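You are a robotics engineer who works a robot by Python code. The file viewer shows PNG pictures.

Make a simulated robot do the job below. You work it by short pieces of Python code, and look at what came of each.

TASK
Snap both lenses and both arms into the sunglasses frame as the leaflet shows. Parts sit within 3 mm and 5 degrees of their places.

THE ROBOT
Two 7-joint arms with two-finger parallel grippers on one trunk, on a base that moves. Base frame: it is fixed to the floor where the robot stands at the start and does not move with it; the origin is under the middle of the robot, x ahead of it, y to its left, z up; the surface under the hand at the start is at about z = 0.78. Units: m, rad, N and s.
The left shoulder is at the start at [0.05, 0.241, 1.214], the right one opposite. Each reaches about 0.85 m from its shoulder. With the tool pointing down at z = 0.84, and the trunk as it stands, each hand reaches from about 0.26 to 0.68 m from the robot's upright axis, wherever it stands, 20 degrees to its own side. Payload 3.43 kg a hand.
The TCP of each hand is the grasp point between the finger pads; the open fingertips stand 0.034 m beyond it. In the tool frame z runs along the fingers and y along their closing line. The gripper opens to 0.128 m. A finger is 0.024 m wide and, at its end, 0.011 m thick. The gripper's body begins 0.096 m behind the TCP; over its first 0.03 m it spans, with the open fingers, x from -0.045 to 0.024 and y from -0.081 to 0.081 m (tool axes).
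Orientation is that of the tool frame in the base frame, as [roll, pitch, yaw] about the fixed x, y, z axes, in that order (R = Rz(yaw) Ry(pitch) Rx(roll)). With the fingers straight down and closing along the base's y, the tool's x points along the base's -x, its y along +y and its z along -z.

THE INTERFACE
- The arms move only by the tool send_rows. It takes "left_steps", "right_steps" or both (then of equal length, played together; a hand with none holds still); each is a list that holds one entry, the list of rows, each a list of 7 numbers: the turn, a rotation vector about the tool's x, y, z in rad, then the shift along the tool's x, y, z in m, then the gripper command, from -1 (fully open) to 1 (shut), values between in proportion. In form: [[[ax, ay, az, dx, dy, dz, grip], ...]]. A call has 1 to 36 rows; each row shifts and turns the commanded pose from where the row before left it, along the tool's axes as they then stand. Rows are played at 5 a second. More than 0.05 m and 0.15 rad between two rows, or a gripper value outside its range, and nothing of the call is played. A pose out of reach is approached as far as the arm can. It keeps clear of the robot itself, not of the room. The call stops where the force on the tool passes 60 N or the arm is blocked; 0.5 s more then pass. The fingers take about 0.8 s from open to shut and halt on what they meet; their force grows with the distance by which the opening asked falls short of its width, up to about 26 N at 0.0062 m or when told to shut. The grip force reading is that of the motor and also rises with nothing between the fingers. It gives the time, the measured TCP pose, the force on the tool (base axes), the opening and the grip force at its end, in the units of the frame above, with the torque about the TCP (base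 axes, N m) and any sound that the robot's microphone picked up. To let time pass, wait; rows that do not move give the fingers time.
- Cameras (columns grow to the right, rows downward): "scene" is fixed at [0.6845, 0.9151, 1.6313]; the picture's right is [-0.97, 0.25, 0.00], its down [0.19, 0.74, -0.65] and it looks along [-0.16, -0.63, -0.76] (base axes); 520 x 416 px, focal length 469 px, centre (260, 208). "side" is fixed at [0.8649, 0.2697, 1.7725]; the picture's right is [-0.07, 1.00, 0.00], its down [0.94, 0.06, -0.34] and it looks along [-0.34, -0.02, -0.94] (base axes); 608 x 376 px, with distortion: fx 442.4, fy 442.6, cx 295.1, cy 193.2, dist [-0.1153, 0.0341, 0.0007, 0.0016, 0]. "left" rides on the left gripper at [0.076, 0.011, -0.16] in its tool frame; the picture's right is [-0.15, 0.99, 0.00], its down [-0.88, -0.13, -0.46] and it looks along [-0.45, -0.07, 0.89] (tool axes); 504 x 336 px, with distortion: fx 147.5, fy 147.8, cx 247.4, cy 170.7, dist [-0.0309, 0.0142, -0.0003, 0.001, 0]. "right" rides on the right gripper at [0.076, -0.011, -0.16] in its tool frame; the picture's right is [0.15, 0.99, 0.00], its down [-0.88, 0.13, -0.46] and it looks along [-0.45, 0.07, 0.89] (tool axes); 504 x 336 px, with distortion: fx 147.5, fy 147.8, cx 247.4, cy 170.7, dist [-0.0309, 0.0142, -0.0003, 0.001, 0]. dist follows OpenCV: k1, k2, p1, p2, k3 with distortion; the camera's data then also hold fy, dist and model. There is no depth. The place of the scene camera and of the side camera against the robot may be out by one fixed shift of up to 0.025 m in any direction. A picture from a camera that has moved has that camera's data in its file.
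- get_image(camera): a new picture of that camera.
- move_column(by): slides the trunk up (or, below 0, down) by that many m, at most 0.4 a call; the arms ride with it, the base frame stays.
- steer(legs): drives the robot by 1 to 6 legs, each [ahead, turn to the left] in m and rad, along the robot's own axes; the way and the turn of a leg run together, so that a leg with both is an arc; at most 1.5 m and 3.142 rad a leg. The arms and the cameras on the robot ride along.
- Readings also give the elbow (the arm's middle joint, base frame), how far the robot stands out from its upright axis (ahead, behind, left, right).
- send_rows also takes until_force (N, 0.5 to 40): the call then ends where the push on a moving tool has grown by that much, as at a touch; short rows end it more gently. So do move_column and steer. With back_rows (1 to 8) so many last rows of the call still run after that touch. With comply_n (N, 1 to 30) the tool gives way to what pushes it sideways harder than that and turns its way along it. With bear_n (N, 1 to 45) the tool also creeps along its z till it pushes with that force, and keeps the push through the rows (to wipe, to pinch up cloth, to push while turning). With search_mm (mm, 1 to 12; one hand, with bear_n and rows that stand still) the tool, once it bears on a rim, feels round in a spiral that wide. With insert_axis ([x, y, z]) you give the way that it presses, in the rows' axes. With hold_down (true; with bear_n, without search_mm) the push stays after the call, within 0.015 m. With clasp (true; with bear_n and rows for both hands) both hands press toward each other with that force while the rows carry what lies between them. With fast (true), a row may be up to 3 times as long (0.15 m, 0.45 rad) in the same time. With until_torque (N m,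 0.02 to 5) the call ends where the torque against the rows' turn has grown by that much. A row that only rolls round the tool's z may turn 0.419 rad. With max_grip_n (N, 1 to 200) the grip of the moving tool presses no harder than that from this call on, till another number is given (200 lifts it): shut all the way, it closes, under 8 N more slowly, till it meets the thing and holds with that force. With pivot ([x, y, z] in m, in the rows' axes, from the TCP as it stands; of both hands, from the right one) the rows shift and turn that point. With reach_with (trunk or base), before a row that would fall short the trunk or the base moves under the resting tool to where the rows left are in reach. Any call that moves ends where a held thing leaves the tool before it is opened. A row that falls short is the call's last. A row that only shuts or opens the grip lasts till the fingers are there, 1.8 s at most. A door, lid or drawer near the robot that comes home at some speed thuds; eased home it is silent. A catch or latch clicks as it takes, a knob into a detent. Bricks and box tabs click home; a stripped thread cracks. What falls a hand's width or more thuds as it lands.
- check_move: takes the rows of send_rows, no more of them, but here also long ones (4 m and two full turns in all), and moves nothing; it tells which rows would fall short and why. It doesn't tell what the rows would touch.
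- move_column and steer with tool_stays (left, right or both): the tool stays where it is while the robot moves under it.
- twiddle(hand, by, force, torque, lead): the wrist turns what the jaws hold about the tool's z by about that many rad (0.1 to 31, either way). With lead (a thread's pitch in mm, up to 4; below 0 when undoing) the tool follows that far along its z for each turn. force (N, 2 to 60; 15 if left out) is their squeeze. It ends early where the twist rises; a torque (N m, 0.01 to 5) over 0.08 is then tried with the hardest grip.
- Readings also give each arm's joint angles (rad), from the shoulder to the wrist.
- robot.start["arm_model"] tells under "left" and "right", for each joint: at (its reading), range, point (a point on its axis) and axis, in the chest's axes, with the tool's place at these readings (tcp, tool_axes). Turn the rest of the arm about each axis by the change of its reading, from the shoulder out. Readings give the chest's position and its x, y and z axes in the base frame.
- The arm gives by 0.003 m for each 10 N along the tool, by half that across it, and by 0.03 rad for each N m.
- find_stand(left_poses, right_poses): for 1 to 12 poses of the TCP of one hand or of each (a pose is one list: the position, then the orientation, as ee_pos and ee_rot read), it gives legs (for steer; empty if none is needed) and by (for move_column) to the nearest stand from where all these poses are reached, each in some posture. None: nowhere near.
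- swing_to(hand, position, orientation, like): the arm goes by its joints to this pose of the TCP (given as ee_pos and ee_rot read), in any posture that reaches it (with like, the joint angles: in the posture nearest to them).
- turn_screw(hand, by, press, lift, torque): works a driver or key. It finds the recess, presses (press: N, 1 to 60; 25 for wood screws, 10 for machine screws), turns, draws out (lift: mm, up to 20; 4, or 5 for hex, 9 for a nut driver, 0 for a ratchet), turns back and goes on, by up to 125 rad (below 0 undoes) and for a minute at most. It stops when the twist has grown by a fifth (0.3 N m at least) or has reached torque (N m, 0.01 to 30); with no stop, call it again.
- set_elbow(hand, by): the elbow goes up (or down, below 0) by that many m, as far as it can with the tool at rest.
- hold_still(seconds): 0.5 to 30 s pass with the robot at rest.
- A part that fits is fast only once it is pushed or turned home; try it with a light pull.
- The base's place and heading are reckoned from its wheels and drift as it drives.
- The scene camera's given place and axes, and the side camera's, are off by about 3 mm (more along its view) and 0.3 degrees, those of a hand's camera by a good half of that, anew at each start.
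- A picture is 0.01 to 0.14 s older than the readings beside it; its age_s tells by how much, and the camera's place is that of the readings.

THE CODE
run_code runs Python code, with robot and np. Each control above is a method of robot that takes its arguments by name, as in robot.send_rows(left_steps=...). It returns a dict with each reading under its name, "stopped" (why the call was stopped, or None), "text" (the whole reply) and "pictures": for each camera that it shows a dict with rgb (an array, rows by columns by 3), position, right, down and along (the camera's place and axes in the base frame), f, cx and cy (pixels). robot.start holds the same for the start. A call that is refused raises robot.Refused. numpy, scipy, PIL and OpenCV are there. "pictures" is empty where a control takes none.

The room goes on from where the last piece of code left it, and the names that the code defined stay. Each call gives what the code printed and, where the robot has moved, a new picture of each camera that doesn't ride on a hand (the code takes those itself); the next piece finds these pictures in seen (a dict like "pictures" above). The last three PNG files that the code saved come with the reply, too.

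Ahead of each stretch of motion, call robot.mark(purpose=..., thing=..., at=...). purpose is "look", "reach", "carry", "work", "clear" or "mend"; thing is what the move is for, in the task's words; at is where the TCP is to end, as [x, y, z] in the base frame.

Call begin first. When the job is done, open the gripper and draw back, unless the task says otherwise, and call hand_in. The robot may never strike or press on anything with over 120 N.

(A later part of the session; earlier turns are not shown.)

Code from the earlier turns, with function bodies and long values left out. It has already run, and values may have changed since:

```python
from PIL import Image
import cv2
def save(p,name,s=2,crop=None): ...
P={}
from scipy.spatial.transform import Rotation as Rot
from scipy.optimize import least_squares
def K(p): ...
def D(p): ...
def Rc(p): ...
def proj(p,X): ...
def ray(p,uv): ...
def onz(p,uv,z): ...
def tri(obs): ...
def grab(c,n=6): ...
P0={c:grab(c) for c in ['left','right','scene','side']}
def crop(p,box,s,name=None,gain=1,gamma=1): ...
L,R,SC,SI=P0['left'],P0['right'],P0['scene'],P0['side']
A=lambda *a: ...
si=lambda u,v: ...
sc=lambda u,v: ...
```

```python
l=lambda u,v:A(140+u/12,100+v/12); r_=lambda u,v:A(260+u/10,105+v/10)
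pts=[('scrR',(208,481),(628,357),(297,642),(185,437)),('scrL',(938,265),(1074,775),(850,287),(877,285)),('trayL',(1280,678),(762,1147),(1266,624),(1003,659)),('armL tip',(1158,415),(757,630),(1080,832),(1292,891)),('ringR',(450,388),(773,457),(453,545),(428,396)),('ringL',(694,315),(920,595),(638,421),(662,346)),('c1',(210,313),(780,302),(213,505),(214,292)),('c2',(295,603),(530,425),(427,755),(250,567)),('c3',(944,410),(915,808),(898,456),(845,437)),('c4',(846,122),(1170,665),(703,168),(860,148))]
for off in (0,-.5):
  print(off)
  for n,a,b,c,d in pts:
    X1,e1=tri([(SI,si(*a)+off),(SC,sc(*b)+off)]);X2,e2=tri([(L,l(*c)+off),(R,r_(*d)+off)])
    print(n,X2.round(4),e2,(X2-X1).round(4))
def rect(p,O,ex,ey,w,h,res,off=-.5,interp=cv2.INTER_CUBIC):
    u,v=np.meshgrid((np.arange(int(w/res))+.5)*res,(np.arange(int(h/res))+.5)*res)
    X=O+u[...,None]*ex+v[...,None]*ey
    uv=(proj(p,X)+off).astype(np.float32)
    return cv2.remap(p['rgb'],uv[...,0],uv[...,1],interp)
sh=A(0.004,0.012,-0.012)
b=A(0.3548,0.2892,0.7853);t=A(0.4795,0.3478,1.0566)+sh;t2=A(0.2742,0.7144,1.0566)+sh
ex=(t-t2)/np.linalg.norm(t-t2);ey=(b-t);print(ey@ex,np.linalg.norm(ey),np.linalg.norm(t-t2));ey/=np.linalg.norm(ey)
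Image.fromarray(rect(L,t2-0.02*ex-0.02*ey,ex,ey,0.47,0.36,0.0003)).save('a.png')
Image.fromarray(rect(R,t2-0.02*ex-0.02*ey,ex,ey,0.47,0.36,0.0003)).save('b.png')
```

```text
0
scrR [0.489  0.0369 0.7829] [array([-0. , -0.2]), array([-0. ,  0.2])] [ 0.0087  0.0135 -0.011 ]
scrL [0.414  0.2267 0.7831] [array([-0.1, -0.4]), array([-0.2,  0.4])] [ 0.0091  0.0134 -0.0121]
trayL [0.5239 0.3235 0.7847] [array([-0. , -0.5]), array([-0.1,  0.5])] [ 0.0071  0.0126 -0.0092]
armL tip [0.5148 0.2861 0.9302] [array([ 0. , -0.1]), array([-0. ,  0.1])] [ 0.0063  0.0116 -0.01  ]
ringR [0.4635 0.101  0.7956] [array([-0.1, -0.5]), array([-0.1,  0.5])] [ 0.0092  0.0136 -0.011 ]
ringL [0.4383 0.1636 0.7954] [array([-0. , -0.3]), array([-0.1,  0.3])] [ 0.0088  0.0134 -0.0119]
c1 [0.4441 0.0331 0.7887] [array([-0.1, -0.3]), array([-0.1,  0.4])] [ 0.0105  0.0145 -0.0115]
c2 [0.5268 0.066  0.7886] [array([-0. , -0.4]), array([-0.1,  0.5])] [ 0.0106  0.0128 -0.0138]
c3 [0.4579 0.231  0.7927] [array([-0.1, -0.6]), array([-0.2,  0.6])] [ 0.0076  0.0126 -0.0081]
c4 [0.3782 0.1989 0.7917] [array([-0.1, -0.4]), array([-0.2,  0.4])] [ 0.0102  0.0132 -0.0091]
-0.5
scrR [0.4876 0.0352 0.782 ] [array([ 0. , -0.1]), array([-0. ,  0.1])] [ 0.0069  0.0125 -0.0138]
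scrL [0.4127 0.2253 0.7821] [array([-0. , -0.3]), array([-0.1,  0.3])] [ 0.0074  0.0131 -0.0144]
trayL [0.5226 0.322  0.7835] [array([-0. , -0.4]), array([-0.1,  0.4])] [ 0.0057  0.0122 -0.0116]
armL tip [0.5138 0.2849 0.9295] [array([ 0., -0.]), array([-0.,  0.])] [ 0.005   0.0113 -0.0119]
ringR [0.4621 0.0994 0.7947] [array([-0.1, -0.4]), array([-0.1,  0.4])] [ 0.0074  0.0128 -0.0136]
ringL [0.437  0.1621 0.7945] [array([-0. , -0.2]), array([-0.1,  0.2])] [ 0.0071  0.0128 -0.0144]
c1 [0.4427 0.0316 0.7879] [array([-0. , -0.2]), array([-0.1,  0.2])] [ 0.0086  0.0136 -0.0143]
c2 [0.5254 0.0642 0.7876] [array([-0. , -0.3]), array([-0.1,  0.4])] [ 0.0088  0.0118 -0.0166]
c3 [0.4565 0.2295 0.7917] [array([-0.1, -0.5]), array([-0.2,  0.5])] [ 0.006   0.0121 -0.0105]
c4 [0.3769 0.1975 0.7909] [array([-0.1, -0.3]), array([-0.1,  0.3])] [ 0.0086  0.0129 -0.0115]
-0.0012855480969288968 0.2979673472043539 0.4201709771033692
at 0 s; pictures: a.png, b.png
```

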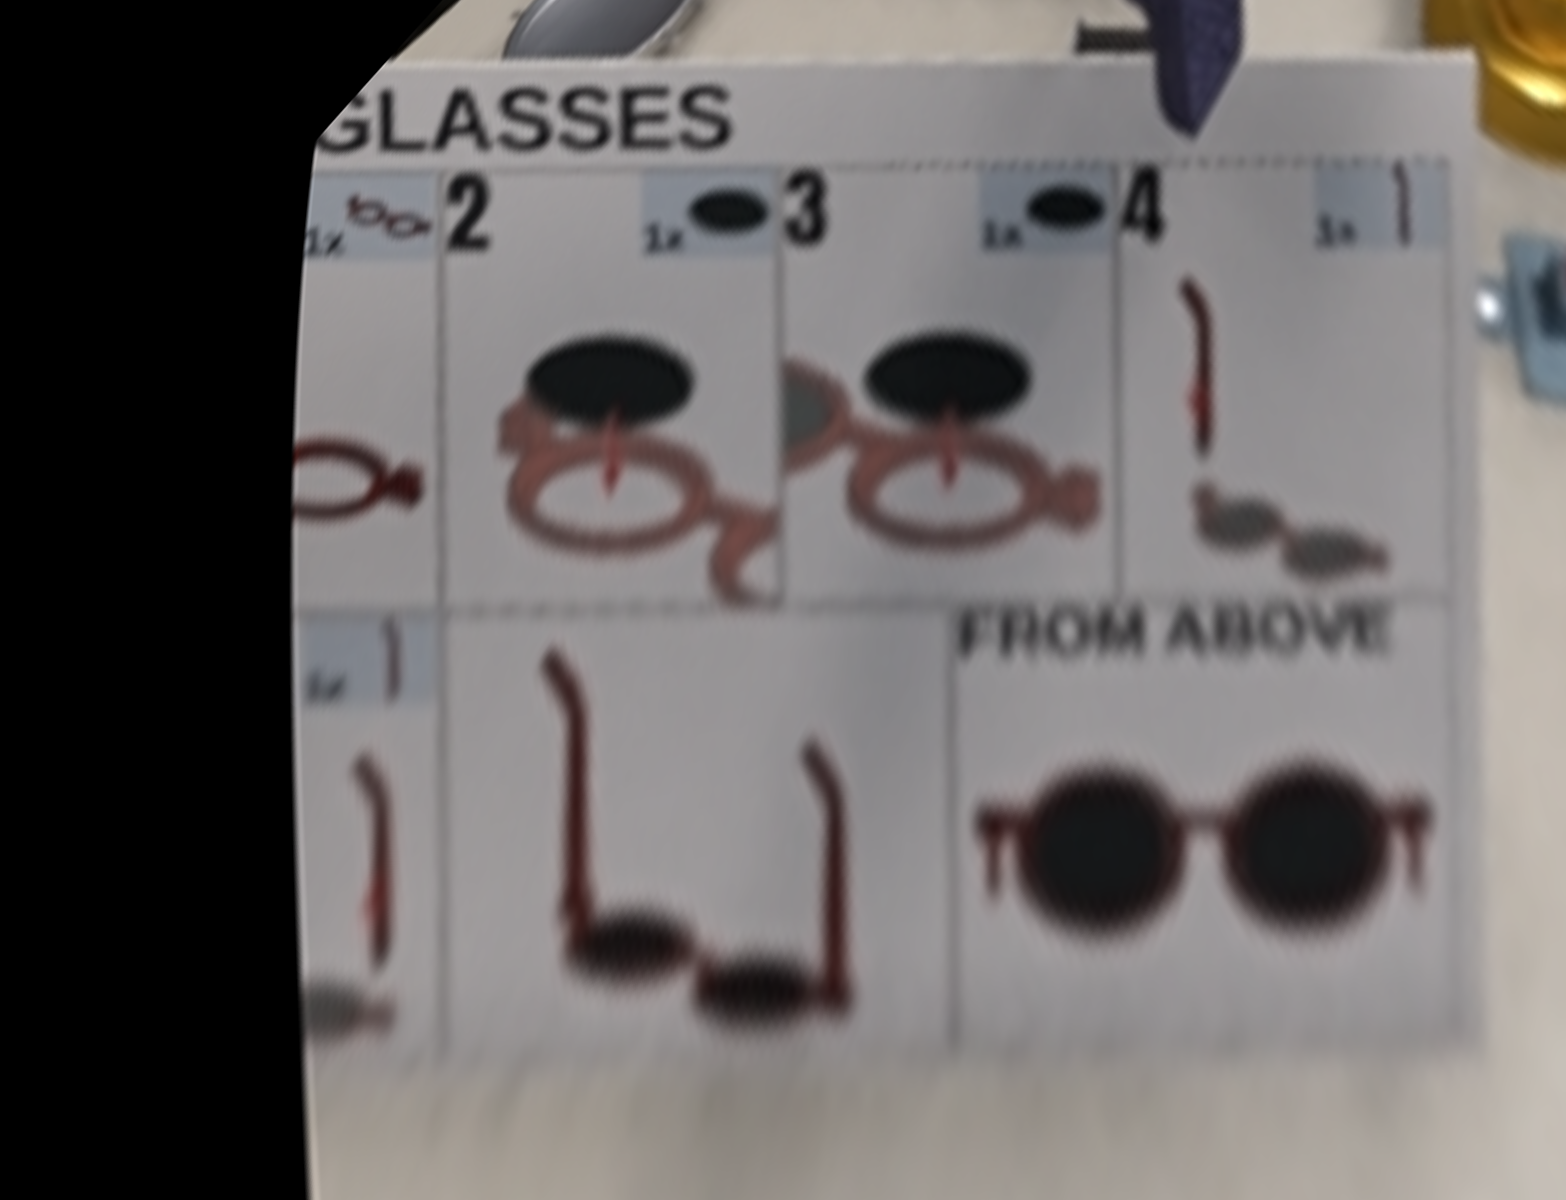

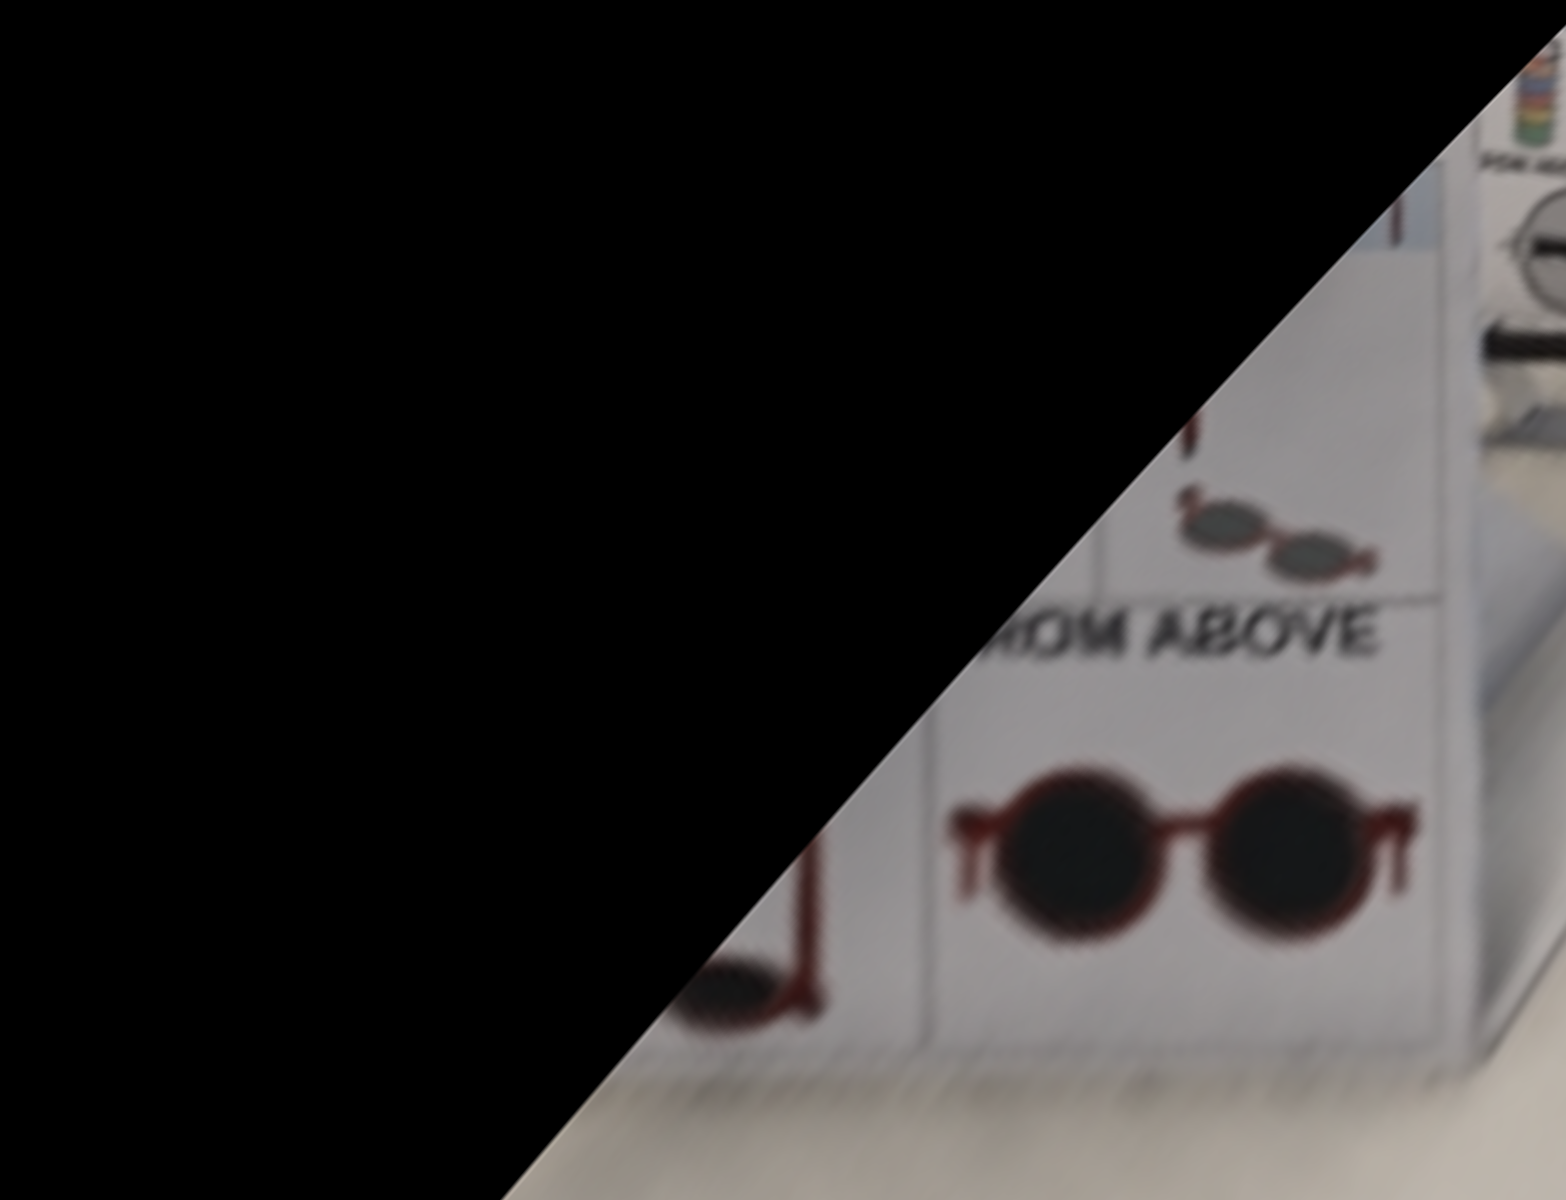

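```python
sh=A(0.0072,0.0126,-0.0135)
def shifted(p):
    q=dict(p);q['position']=p['position']+sh;return q
SIs,SCs=shifted(SI),shifted(SC)
def ortho(p,c,z,yaw,w,h,res,grid=0.01,gain=1.3):
    # picture as seen from robot: up = v (away), right = -u
    v=A(np.cos(yaw),np.sin(yaw),0);u=A(-np.sin(yaw),np.cos(yaw),0)
    O=A(c[0],c[1],z)+u*w/2+v*h/2
    im=np.clip(rect(p,O,-u,-v,w,h,res,off=0).astype(float)*gain,0,255).astype(np.uint8).copy()
    if grid:
        for i in np.arange(-int(w/2/grid),int(w/2/grid)+1):
            for j in np.arange(-int(h/2/grid),int(h/2/grid)+1):
                cv2.circle(im,(int((w/2+i*grid)/res),int((h/2+j*grid)/res)),3 if i==0 and j==0 else 1,(255,255,0),-1)
    return im
yaw=np.arctan2(0.4876-0.4127,0.2253-0.0352);print(np.degrees(yaw))
c=A(0.4497,0.1307)
Image.fromarray(np.vstack([ortho(p,c,0.794,yaw,0.2,0.08,0.0002) for p in (SIs,SCs,L,R)])).save('a.png')
tR=onz(SIs,si(148,1024)-.5,0.782);tL=onz(SIs,si(1280,680)-.5,0.782);print(tR,tL,np.degrees(np.arctan2(*((tR-tL)[:2]*[1,-1]))),np.linalg.norm(tR-tL))
print('lensL',tri([(SIs,si(873,804)-.5),(SCs,sc(480,828)-.5),(L,l(956,838)-.5)]))
print('lensR',onz(SIs,si(563,872)-.5,0.803))
print('holderL',tri([(SIs,si(1180,665)-.5),(SCs,sc(688,953)-.5),(L,l(1160,725)-.5),(R,r_(992,748)-.5)]))
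print('kneeL',tri([(SIs,si(1185,565)-.5),(SCs,sc(683,785)-.5),(L,l(1148,838)-.5),(R,r_(1160,873)-.5)]))
print('holderR',onz(SIs,si(234,948)-.5,0.825))
st=robot.start
def Rtool(yaw): return Rot.from_euler('z',yaw).as_matrix()@np.diag([-1.,1,-1])
def pose(st,h='left'): return np.array(st[h+'_ee_pos']),Rot.from_euler('xyz',st[h+'_ee_rot']).as_matrix()
def mkrows(p,Rm,way):
    rows=[]
    for q,Rq,g in way:
        rows.append([*Rot.from_matrix(Rm.T@Rq).as_rotvec(),*(Rm.T@(q-p)),g]);p,Rm=q,Rq
    return [[float(x) for x in r] for r in rows]
p0,R0=pose(st)
Rt=Rtool(yaw)
way=[(A(*x),Rt,0) for x in [(0.5,0.2,1.08),(0.572,0.222,0.83),(0.437,0.162,0.825),(0.60,0.142,0.83),(0.462,0.099,0.825),(0.535,0.295,0.90),(0.535,0.295,0.97),(0.43,0.2,0.9),(0.62,0.07,0.97),(0.62,0.07,0.89),(0.48,0.06,0.9)]]
print(robot.check_move(left_steps=[mkrows(p0,R0,way)])['text'])
crop(SI,(290,0,430,140),9,'b.png',1.6)
crop(SC,(280,0,430,180),8,'c.png',2.0,0.8)
```

```text
21.504596779102673
[0.63455708 0.03937307 0.782     ] [0.52321714 0.32210725 0.782     ] 21.49438304976012 0.3038670804052202
lensL (array([0.57159094, 0.22051999, 0.80157142]), [array([0. , 0.7]), array([ 0.9, -0.1]), array([-0.1,  0.2])])
lensR [0.59343963 0.1441118  0.803     ]
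holderL (array([0.53536468, 0.29354305, 0.82506627]), [array([-0.8, -0.4]), array([0.6, 0.1]), array([0.7, 0.2]), array([-0.4,  0.2])])
kneeL (array([0.53590906, 0.29447711, 0.89047394]), [array([0.1, 0.4]), array([ 0.9, -0.8]), array([ 0.6, -0.2]), array([-0.8,  0.3])])
holderR [0.62454024 0.06866327 0.825     ]
left hand would fall short: row 2, 3, 4, 5, 6, 9, 10, 11 (row 2: joint 1, 2 at its end (1 is at the shoulder); short by 0.174 m and 0.0 rad; another posture of the arm reaches the last pose; with reach_with the robot looks for a place from which the rows are in reach)
at 0 s; pictures: scene, side, a.png, b.png, c.png
```

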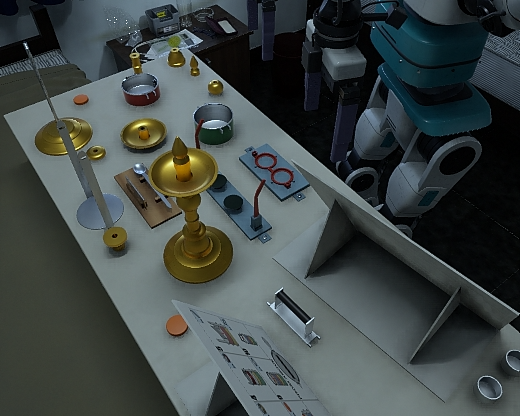

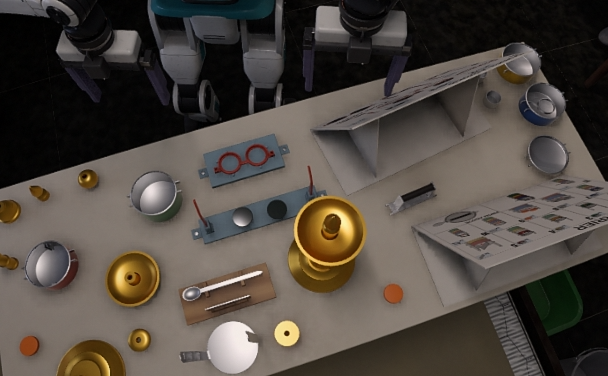

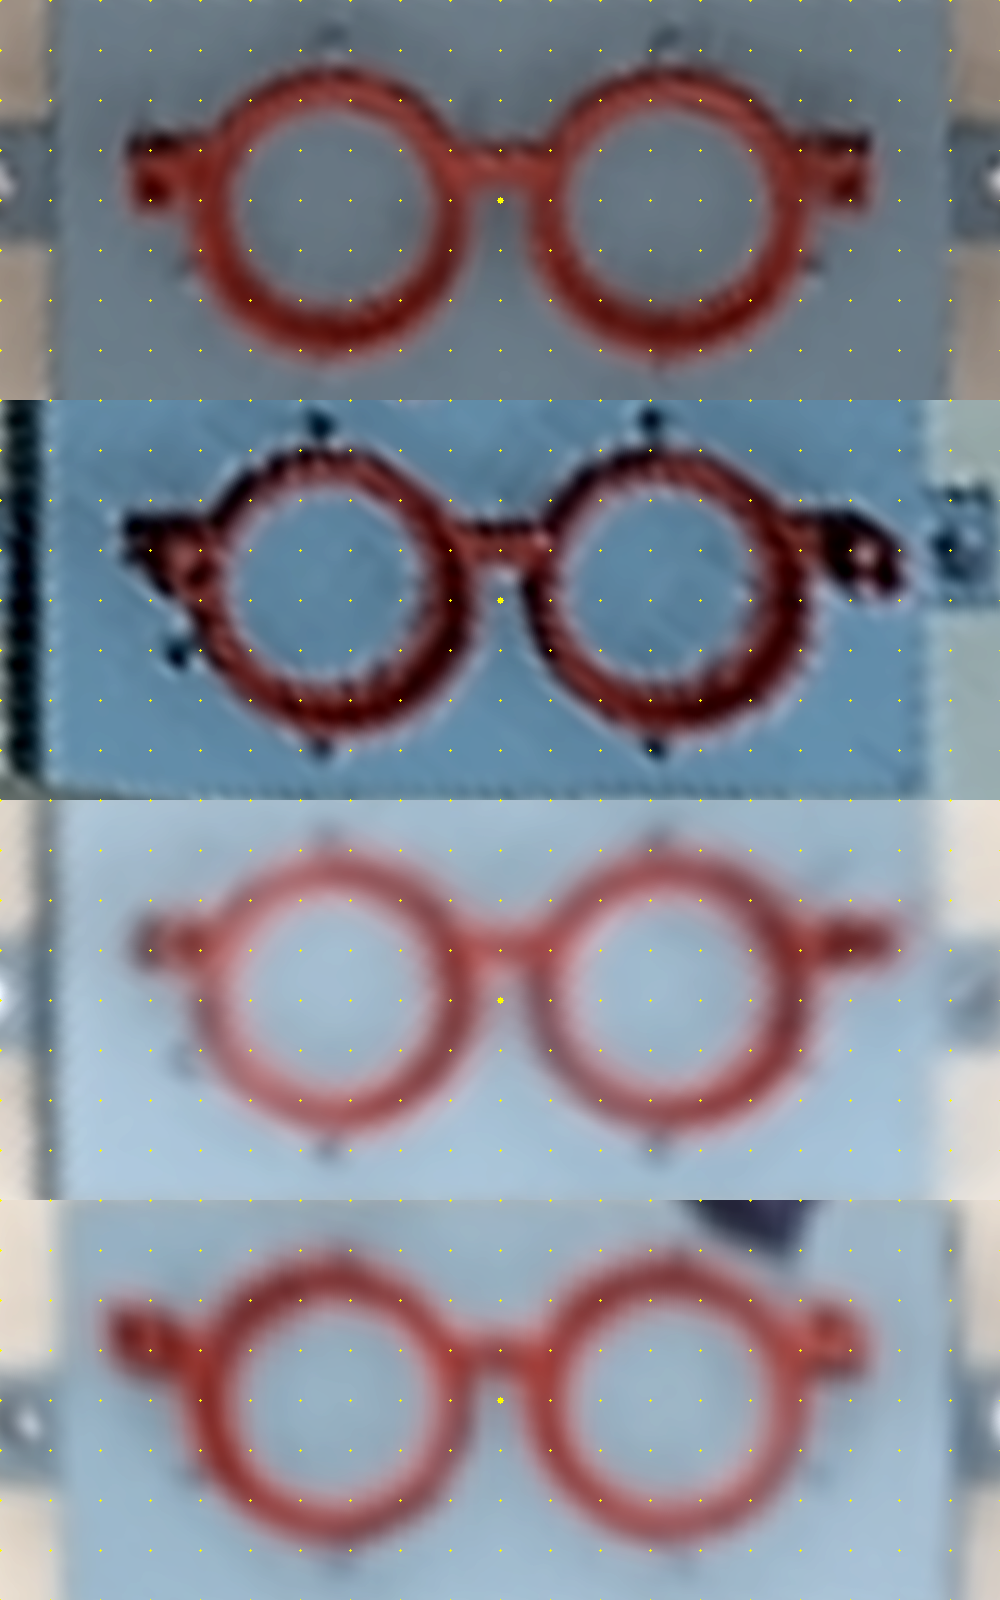

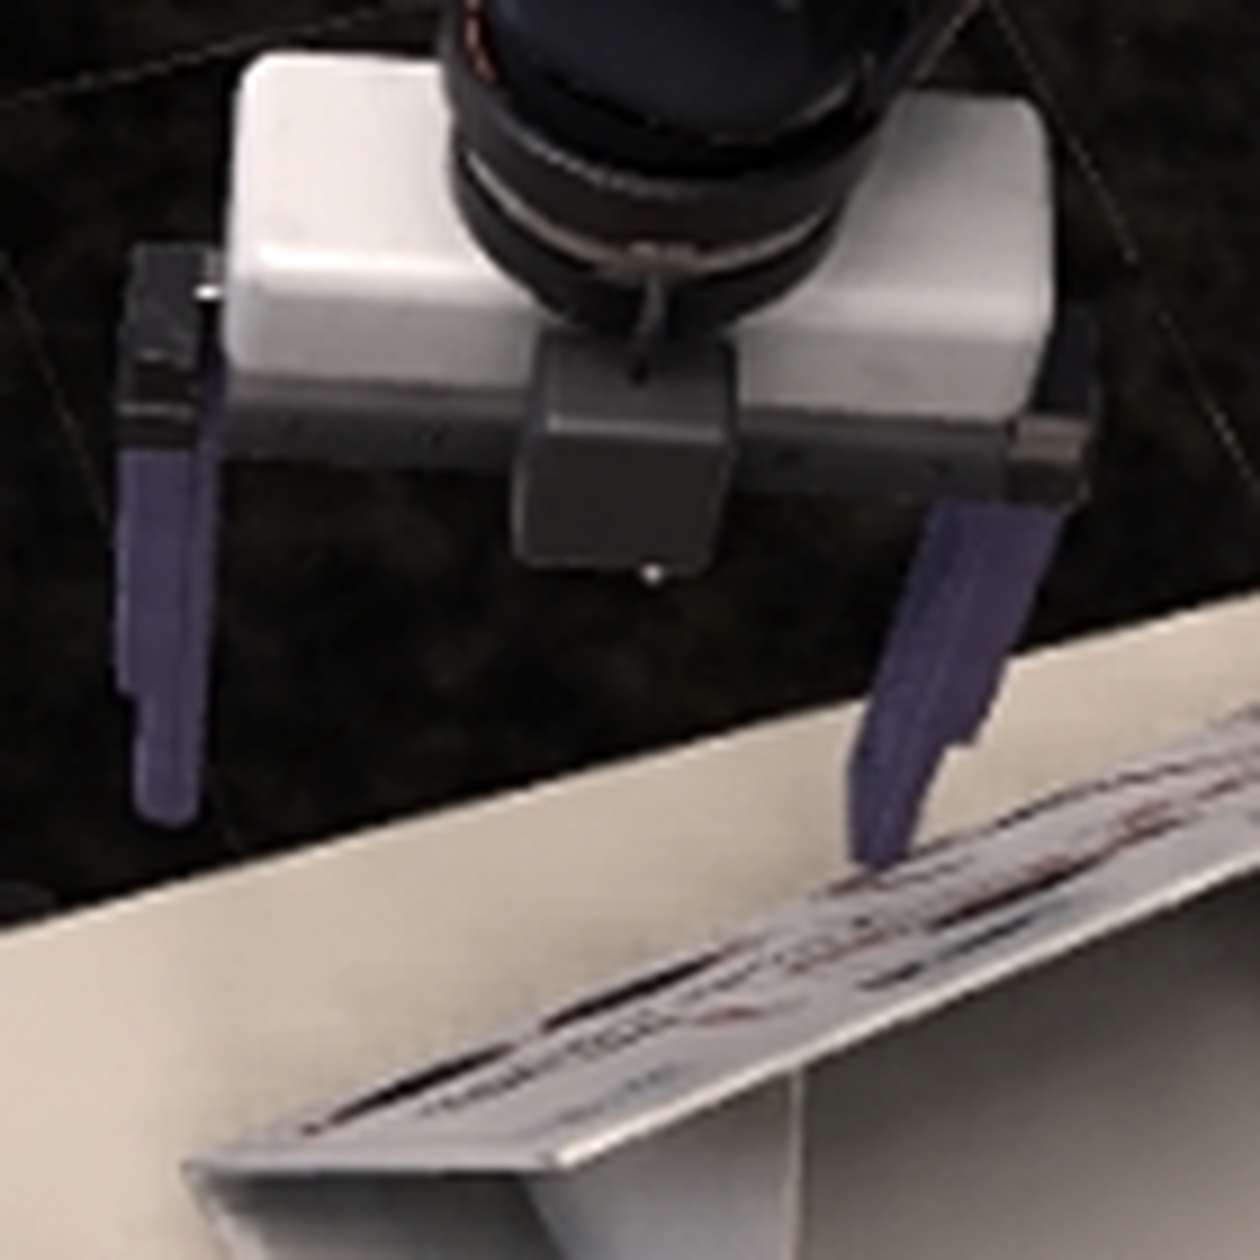

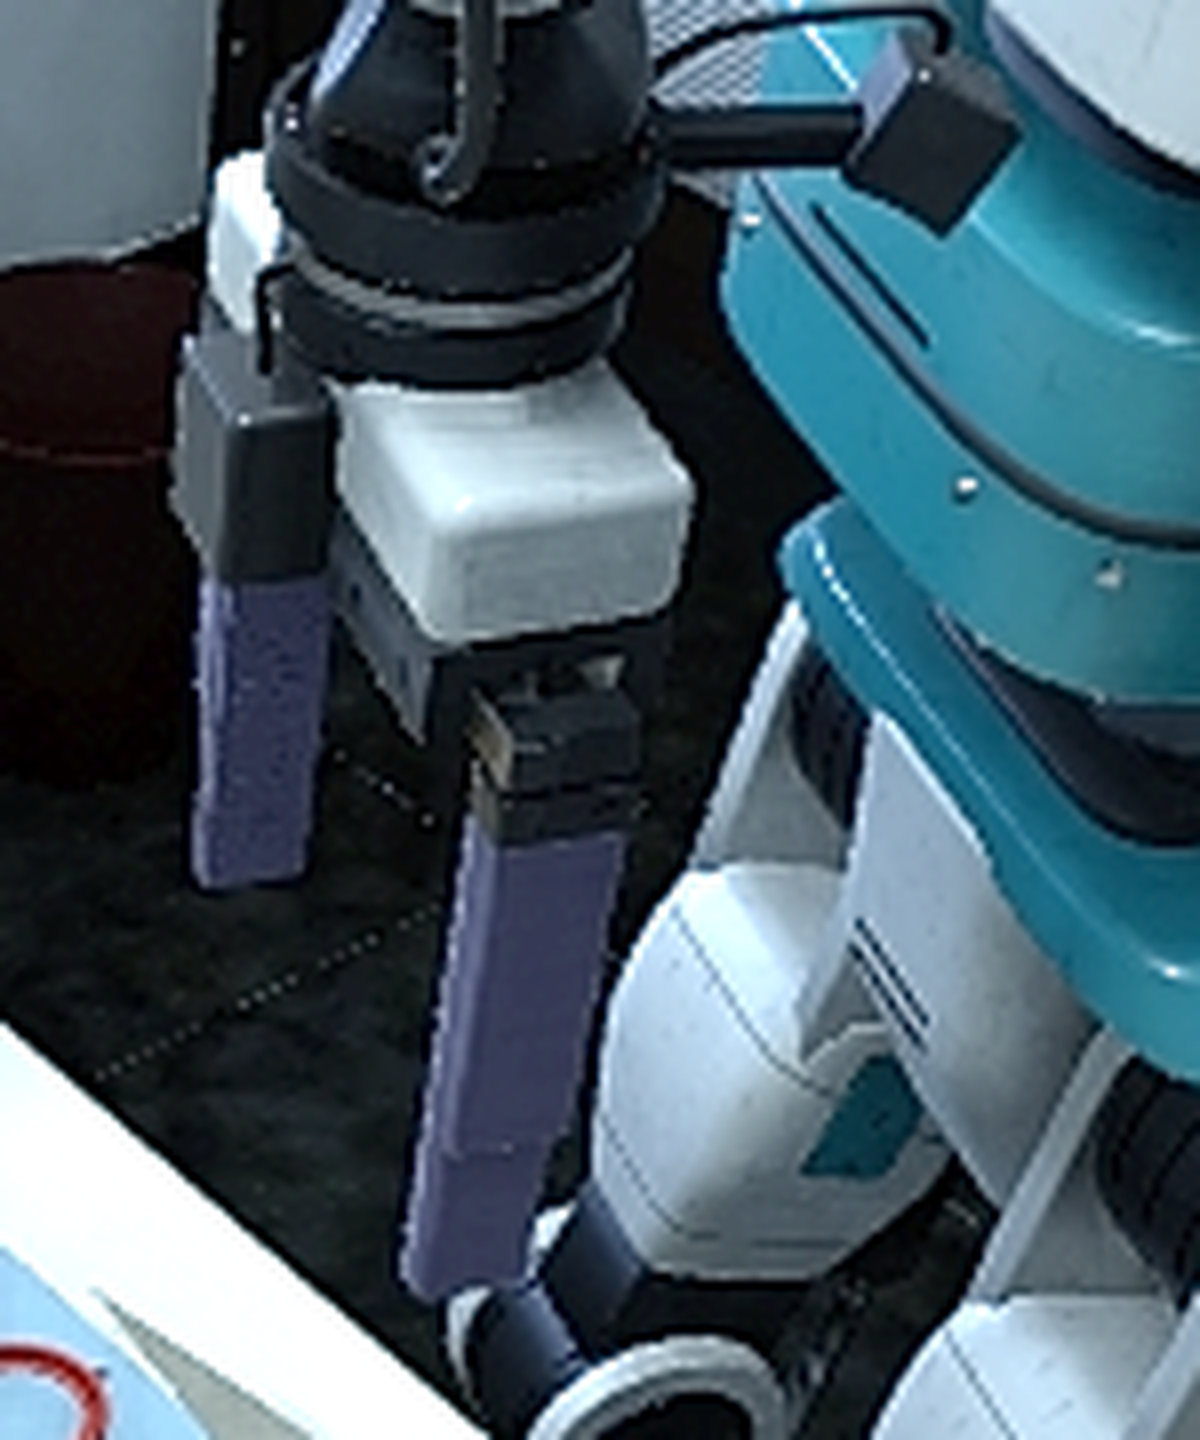

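```python
AM=robot.start['arm_model']
def fk(q,h='right'):
    m=AM[h];Rr=np.eye(3);t=np.zeros(3);pts=[]
    for i in range(7):
        p=np.array(m['point'][i]);a=np.array(m['axis'][i]);a=a/np.linalg.norm(a)
        pts.append(Rr@p+t)
        Ri=Rot.from_rotvec(a*(q[i]-m['at'][i])).as_matrix()
        t=Rr@(p-Ri@p)+t;Rr=Rr@Ri
    return Rr@np.array(m['tcp'])+t,Rr@np.array(m['tool_axes']).T,np.array(pts)
def ik(p,Rm,q0,h='right'):
    rg=np.array(AM[h]['range'])
    def f(q):
        a,b,_=fk(q,h);return np.r_[(a-p)*10,Rot.from_matrix(b.T@Rm).as_rotvec()*3,0.01*(q-q0)]
    s=least_squares(f,np.clip(q0,rg[:,0]+1e-3,rg[:,1]-1e-3),bounds=(rg[:,0],rg[:,1]));return s.x,np.linalg.norm(s.fun[:6])/10
T=[(0.48,0.2,0.95),(0.572,0.222,0.83),(0.437,0.162,0.825),(0.595,0.144,0.83),(0.462,0.099,0.825),(0.535,0.295,0.90),(0.535,0.295,0.97),(0.433,0.197,0.9),(0.625,0.069,0.97),(0.625,0.069,0.89),(0.483,0.07,0.9)]
for ang in (30,35,40,43):
    Rb=Rot.from_euler('z',ang,degrees=True).as_matrix();q=np.array(AM['right']['at']);print(ang,Rb@st['right_ee_pos'],Rb@st['left_ee_pos'])
    for x in T:
        q,e=ik(Rb.T@(A(*x)-A(0,0,1.214)),Rb.T@Rt,q)
        print('  ',x,round(e,4),q.round(2),(Rb@fk(q)[2][3]+A(0,0,1.214)).round(2))
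eul=Rot.from_matrix(Rt).as_euler('xyz')
print(robot.find_stand(right_poses=[[*x,*map(float,eul)] for x in T])['text'])
V=A(np.cos(yaw),np.sin(yaw),0);U=A(-np.sin(yaw),np.cos(yaw),0);Z=A(0,0,1)
for uv in [(0,568),(750,342),(1500,145)]:
    x=onz(SIs,A(*uv)/3,0.78);print(x,x@V,x@U)
crop(R,(100,0,400,140),5,'a.png',2.5,0.7)
crop(L,(0,0,300,140),5,'b.png',2.5,0.7)
crop(SI,(100,0,360,160),5,'c.png',2.5,0.7)
```

```text
30 [0.41007464 0.15892989 1.0532    ] [0.19794907 0.51254216 1.1152    ]
   (0.48, 0.2, 0.95) 0.0 [ 1.46  0.31 -1.5   1.37 -1.68  1.59 -1.94] [ 0.46 -0.1   1.18]
   (0.572, 0.222, 0.83) 0.0 [ 1.31  0.05 -1.55  0.61 -1.73  1.36 -2.42] [ 0.42 -0.03  1.13]
   (0.437, 0.162, 0.825) 0.0 [ 1.24  0.4  -1.61  1.54 -1.87  1.4  -1.82] [ 0.45 -0.13  1.12]
   (0.595, 0.144, 0.83) 0.0 [ 1.28  0.34 -1.53  0.94 -1.76  1.37 -2.38] [ 0.45 -0.11  1.13]
   (0.462, 0.099, 0.825) 0.0 [ 1.21  0.6  -1.57  1.67 -1.89  1.4  -1.89] [ 0.46 -0.2   1.12]
   (0.535, 0.295, 0.9) 0.0002 [ 1.42 -0.27 -1.45  0.23 -1.76  1.46 -2.49] [0.36 0.05 1.17]
   (0.535, 0.295, 0.97) 0.0 [ 1.52 -0.19 -1.42  0.4  -1.74  1.59 -2.41] [0.38 0.03 1.2 ]
   (0.433, 0.197, 0.9) 0.0 [ 1.32  0.31 -1.48  1.5  -1.81  1.57 -1.81] [ 0.45 -0.1   1.14]
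   (0.625, 0.069, 0.97) 0.0 [ 1.45  0.6  -1.38  1.2  -1.71  1.65 -2.41] [ 0.47 -0.19  1.19]
   (0.625, 0.069, 0.89) 0.0 [ 1.33  0.58 -1.42  1.15 -1.76  1.5  -2.43] [ 0.47 -0.19  1.15]
   (0.483, 0.07, 0.9) 0.0 [ 1.28  0.72 -1.44  1.78 -1.8   1.56 -1.95] [ 0.46 -0.23  1.15]
35 [0.39466253 0.19406547 1.0532    ] [0.15252482 0.52784418 1.1152    ]
   (0.48, 0.2, 0.95) 0.0 [ 1.45  0.45 -1.49  1.48 -1.68  1.59 -1.88] [ 0.48 -0.1   1.18]
   (0.572, 0.222, 0.83) 0.0 [ 1.3   0.25 -1.55  0.84 -1.74  1.36 -2.3 ] [ 0.45 -0.05  1.13]
   (0.437, 0.162, 0.825) 0.0 [ 1.23  0.52 -1.6   1.64 -1.89  1.4  -1.76] [ 0.47 -0.13  1.12]
   (0.595, 0.144, 0.83) 0.0 [ 1.27  0.51 -1.52  1.1  -1.76  1.36 -2.3 ] [ 0.48 -0.12  1.13]
   (0.462, 0.099, 0.825) 0.0 [ 1.19  0.73 -1.57  1.76 -1.9   1.39 -1.84] [ 0.48 -0.2   1.12]
   (0.535, 0.295, 0.9) 0.0 [ 1.39  0.02 -1.46  0.67 -1.77  1.5  -2.27] [0.42 0.02 1.16]
   (0.535, 0.295, 0.97) 0.0 [ 1.5   0.05 -1.42  0.72 -1.73  1.62 -2.24] [0.43 0.01 1.2 ]
   (0.433, 0.197, 0.9) 0.0 [ 1.31  0.44 -1.47  1.61 -1.8   1.57 -1.75] [ 0.47 -0.1   1.14]
   (0.625, 0.069, 0.97) 0.0 [ 1.44  0.76 -1.37  1.33 -1.69  1.65 -2.36] [ 0.49 -0.2   1.19]
   (0.625, 0.069, 0.89) 0.0 [ 1.31  0.74 -1.42  1.28 -1.75  1.49 -2.37] [ 0.48 -0.19  1.15]
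   (0.483, 0.07, 0.9) 0.0 [ 1.26  0.86 -1.43  1.87 -1.79  1.54 -1.9 ] [ 0.48 -0.23  1.15]
40 [0.3762468 0.2277241 1.0532   ] [0.10593976 0.53912899 1.1152    ]
   (0.48, 0.2, 0.95) 0.0 [ 1.44  0.59 -1.48  1.59 -1.68  1.59 -1.82] [ 0.5  -0.1   1.18]
   (0.572, 0.222, 0.83) 0.0 [ 1.28  0.42 -1.54  1.01 -1.75  1.36 -2.21] [ 0.48 -0.06  1.13]
   (0.437, 0.162, 0.825) 0.0 [ 1.21  0.65 -1.59  1.73 -1.9   1.39 -1.7 ] [ 0.49 -0.13  1.12]
   (0.595, 0.144, 0.83) 0.0 [ 1.25  0.66 -1.51  1.23 -1.76  1.35 -2.24] [ 0.49 -0.13  1.13]
   (0.462, 0.099, 0.825) 0.0 [ 1.16  0.86 -1.56  1.85 -1.91  1.37 -1.79] [ 0.49 -0.19  1.13]
   (0.535, 0.295, 0.9) 0.0 [ 1.38  0.21 -1.45  0.88 -1.76  1.51 -2.15] [0.45 0.01 1.16]
   (0.535, 0.295, 0.97) 0.0 [ 1.49  0.23 -1.42  0.93 -1.72  1.63 -2.13] [0.46 0.   1.19]
   (0.433, 0.197, 0.9) 0.0 [ 1.3   0.57 -1.47  1.71 -1.8   1.56 -1.69] [ 0.49 -0.1   1.14]
   (0.625, 0.069, 0.97) 0.0 [ 1.42  0.92 -1.36  1.44 -1.67  1.64 -2.31] [ 0.5  -0.2   1.19]
   (0.625, 0.069, 0.89) 0.0 [ 1.28  0.9  -1.41  1.4  -1.73  1.47 -2.33] [ 0.5  -0.2   1.16]
   (0.483, 0.07, 0.9) 0.0 [ 1.24  0.99 -1.43  1.96 -1.78  1.52 -1.86] [ 0.49 -0.23  1.16]
43 [0.36381301 0.24710325 1.0532    ] [0.07757874 0.54393459 1.1152    ]
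   (0.48, 0.2, 0.95) 0.0 [ 1.44  0.67 -1.47  1.65 -1.67  1.59 -1.79] [ 0.51 -0.1   1.18]
   (0.572, 0.222, 0.83) 0.0 [ 1.28  0.52 -1.54  1.1  -1.75  1.36 -2.17] [ 0.49 -0.06  1.13]
   (0.437, 0.162, 0.825) 0.0 [ 1.2   0.72 -1.58  1.78 -1.9   1.38 -1.67] [ 0.5  -0.13  1.12]
   (0.595, 0.144, 0.83) 0.0 [ 1.24  0.76 -1.51  1.31 -1.76  1.35 -2.2 ] [ 0.5  -0.13  1.14]
   (0.462, 0.099, 0.825) 0.0 [ 1.15  0.93 -1.55  1.9  -1.92  1.35 -1.76] [ 0.5  -0.19  1.13]
   (0.535, 0.295, 0.9) 0.0 [ 1.37  0.32 -1.45  0.99 -1.76  1.51 -2.1 ] [0.47 0.   1.16]
   (0.535, 0.295, 0.97) 0.0 [ 1.48  0.33 -1.41  1.03 -1.71  1.63 -2.08] [0.48 0.   1.19]
   (0.433, 0.197, 0.9) 0.0 [ 1.3   0.64 -1.47  1.77 -1.8   1.55 -1.65] [ 0.5  -0.1   1.15]
   (0.625, 0.069, 0.97) 0.0 [ 1.41  1.02 -1.36  1.5  -1.66  1.63 -2.29] [ 0.5  -0.21  1.19]
   (0.625, 0.069, 0.89) 0.0 [ 1.27  0.99 -1.41  1.46 -1.72  1.46 -2.31] [ 0.5  -0.2   1.16]
   (0.483, 0.07, 0.9) 0.0 [ 1.23  1.08 -1.43  2.01 -1.78  1.5  -1.84] [ 0.49 -0.23  1.16]
legs: [[0.0, 0.785], [0.2121, 0.0], [0.0, -0.524]]
by: 0.0
[ 0.55909769 -0.47398264  0.78      ] 0.3464272723983469 -0.6459395554309768
[0.31730021 0.1319277  0.78      ] 0.34357387041015247 0.006429372097586862
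[0.05923819 0.79793131 0.78      ] 0.3476168805568854 0.7206705564923079
at 0 s; pictures: scene, side, a.png, b.png, c.png
```

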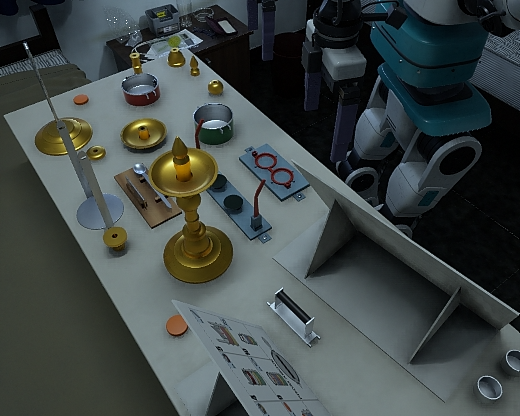

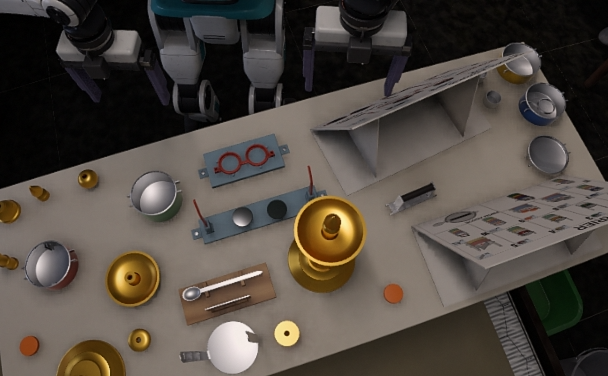

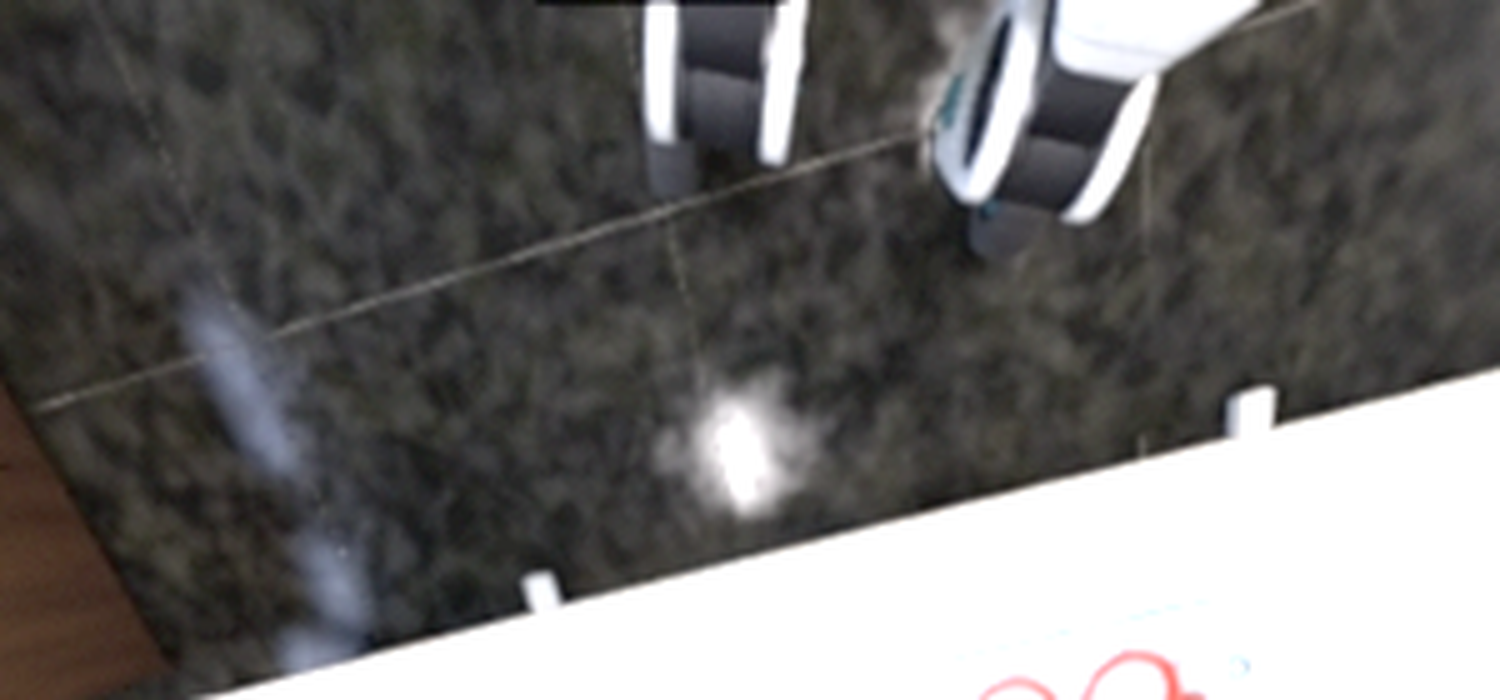

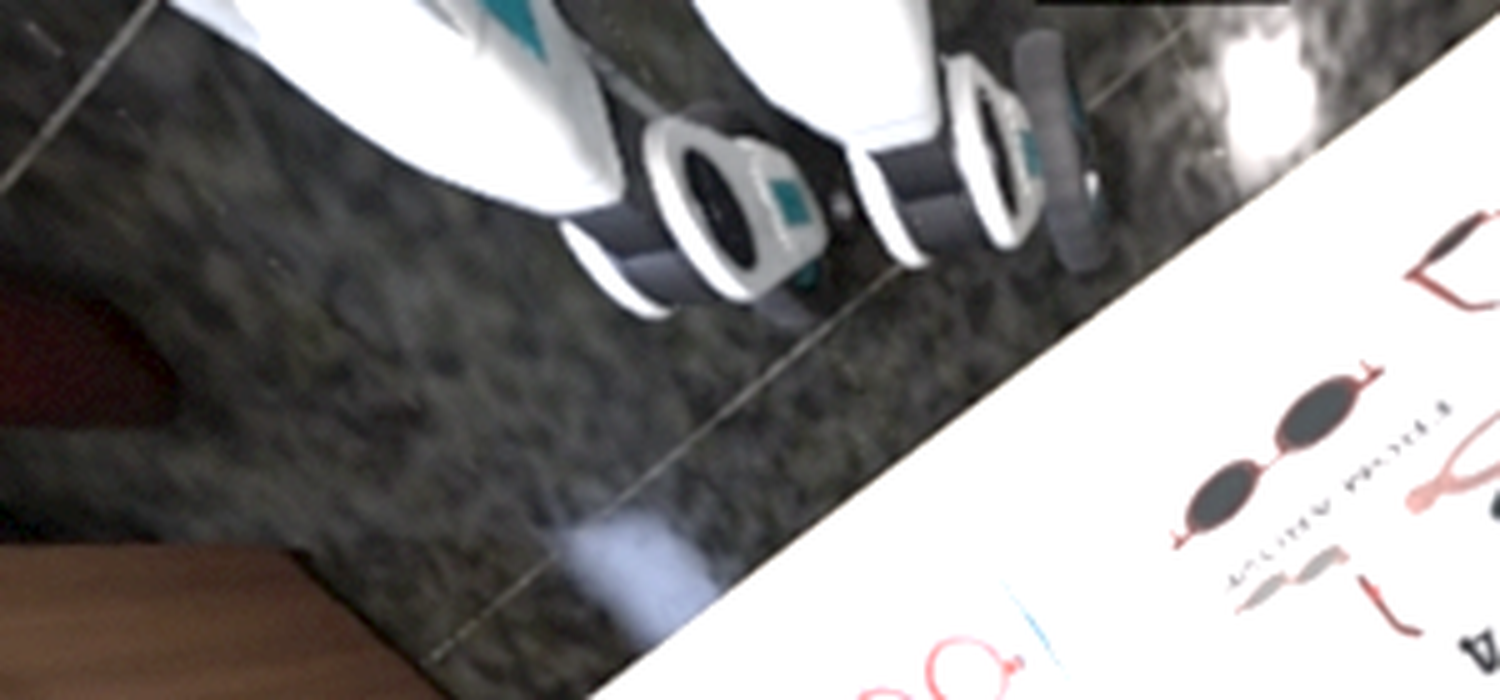

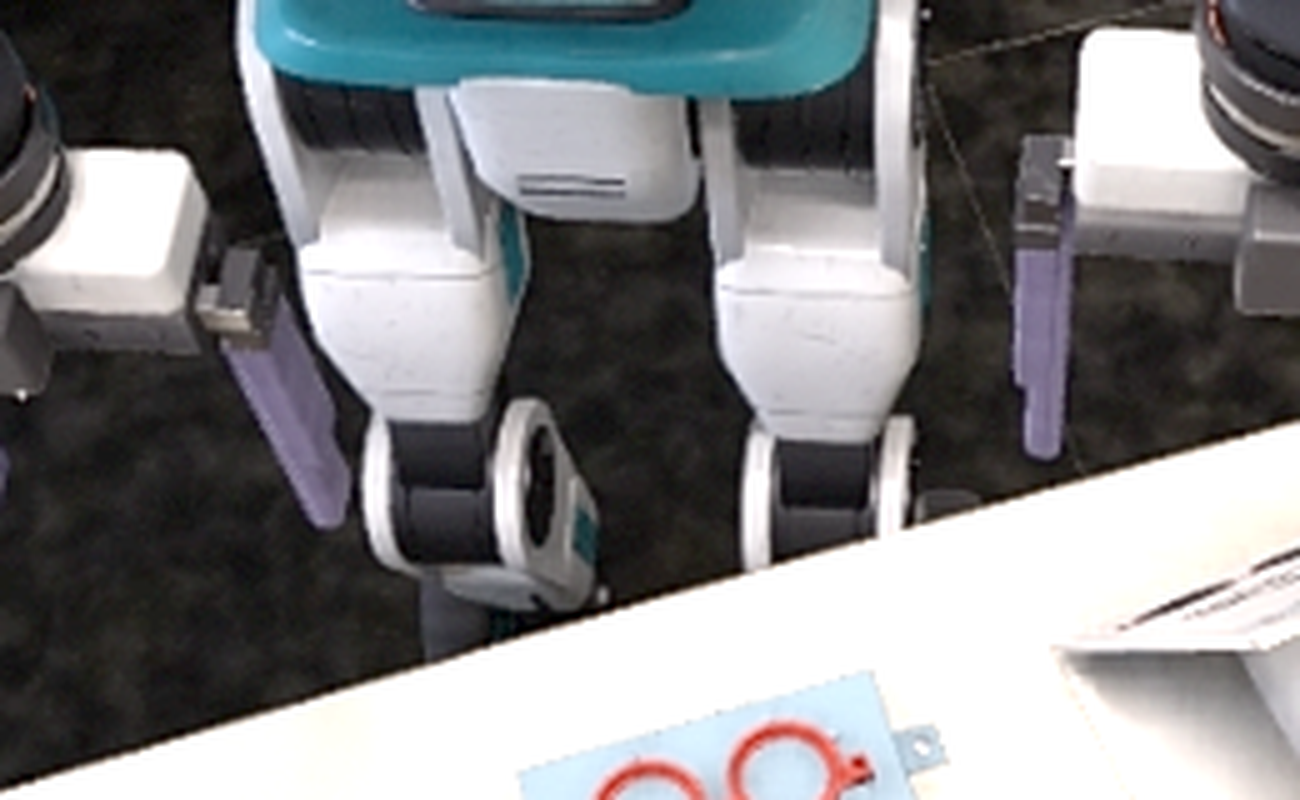

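```python
robot.mark(purpose='reach',thing='left lens',at=[0.572,0.221,0.833])
st=robot.steer(legs=[[0,0.663]]);print(st['text'])
views=[(R,robot.start)]
def look():
    p=robot.get_image(camera='right')['pictures']['right'];views.append((p,st));return p
R1=look();save(R1,'a.png',3)
L1=robot.get_image(camera='left')['pictures']['left']
t=A(0.4795,0.3478,1.0566)+sh;t2=A(0.2742,0.7144,1.0566)+sh
Image.fromarray(rect(L1,t2-0.02*ex-0.02*ey,ex,ey,0.47,0.36,0.0004)).save('b.png')
```

```text
clock: 2.3
left_ee_pos: [0.1213, 0.5365, 1.115]
left_ee_rot: [3.139, -0.001, -2.47]
left_ft_force: [-0.6, 0.3, 0.3]
left_moment: [0.05, 0.03, 0.01]
left_gripper_width: 0.1279
left_gripper_force: 0.0
left_joint angles: [-0.501, 2.229, 0.585, 1.78, 2.124, -1.44, 0.522]
left_elbow: [-0.1738, 0.4749, 1.3796]
right_ee_pos: [0.383, 0.2175, 1.0539]
right_ee_rot: [3.141, -0.001, -2.47]
right_ft_force: [-0.8, 0.0, -0.2]
right_moment: [-0.02, 0.01, 0.0]
right_gripper_width: 0.1281
right_gripper_force: 0.1
right_joint angles: [1.609, 0.41, -1.379, 1.717, -1.506, 1.772, -1.826]
right_elbow: [0.4831, -0.0591, 1.2284]
trunk travel left (down, up): [-0.385, 0.016]
robot x, y, heading: [-0.0027, -0.0024, 0.669]
stands out: [0.48, 0.28, 0.553, 0.408]
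chest position: [0.0004, -0.0003, 1.2141]
chest axes: [[0.7823, 0.6229, -0.0001], [-0.6229, 0.7823, 0.0003], [0.0003, -0.0002, 1.0]]
at 2 s; pictures: scene, side, a.png, b.png
```

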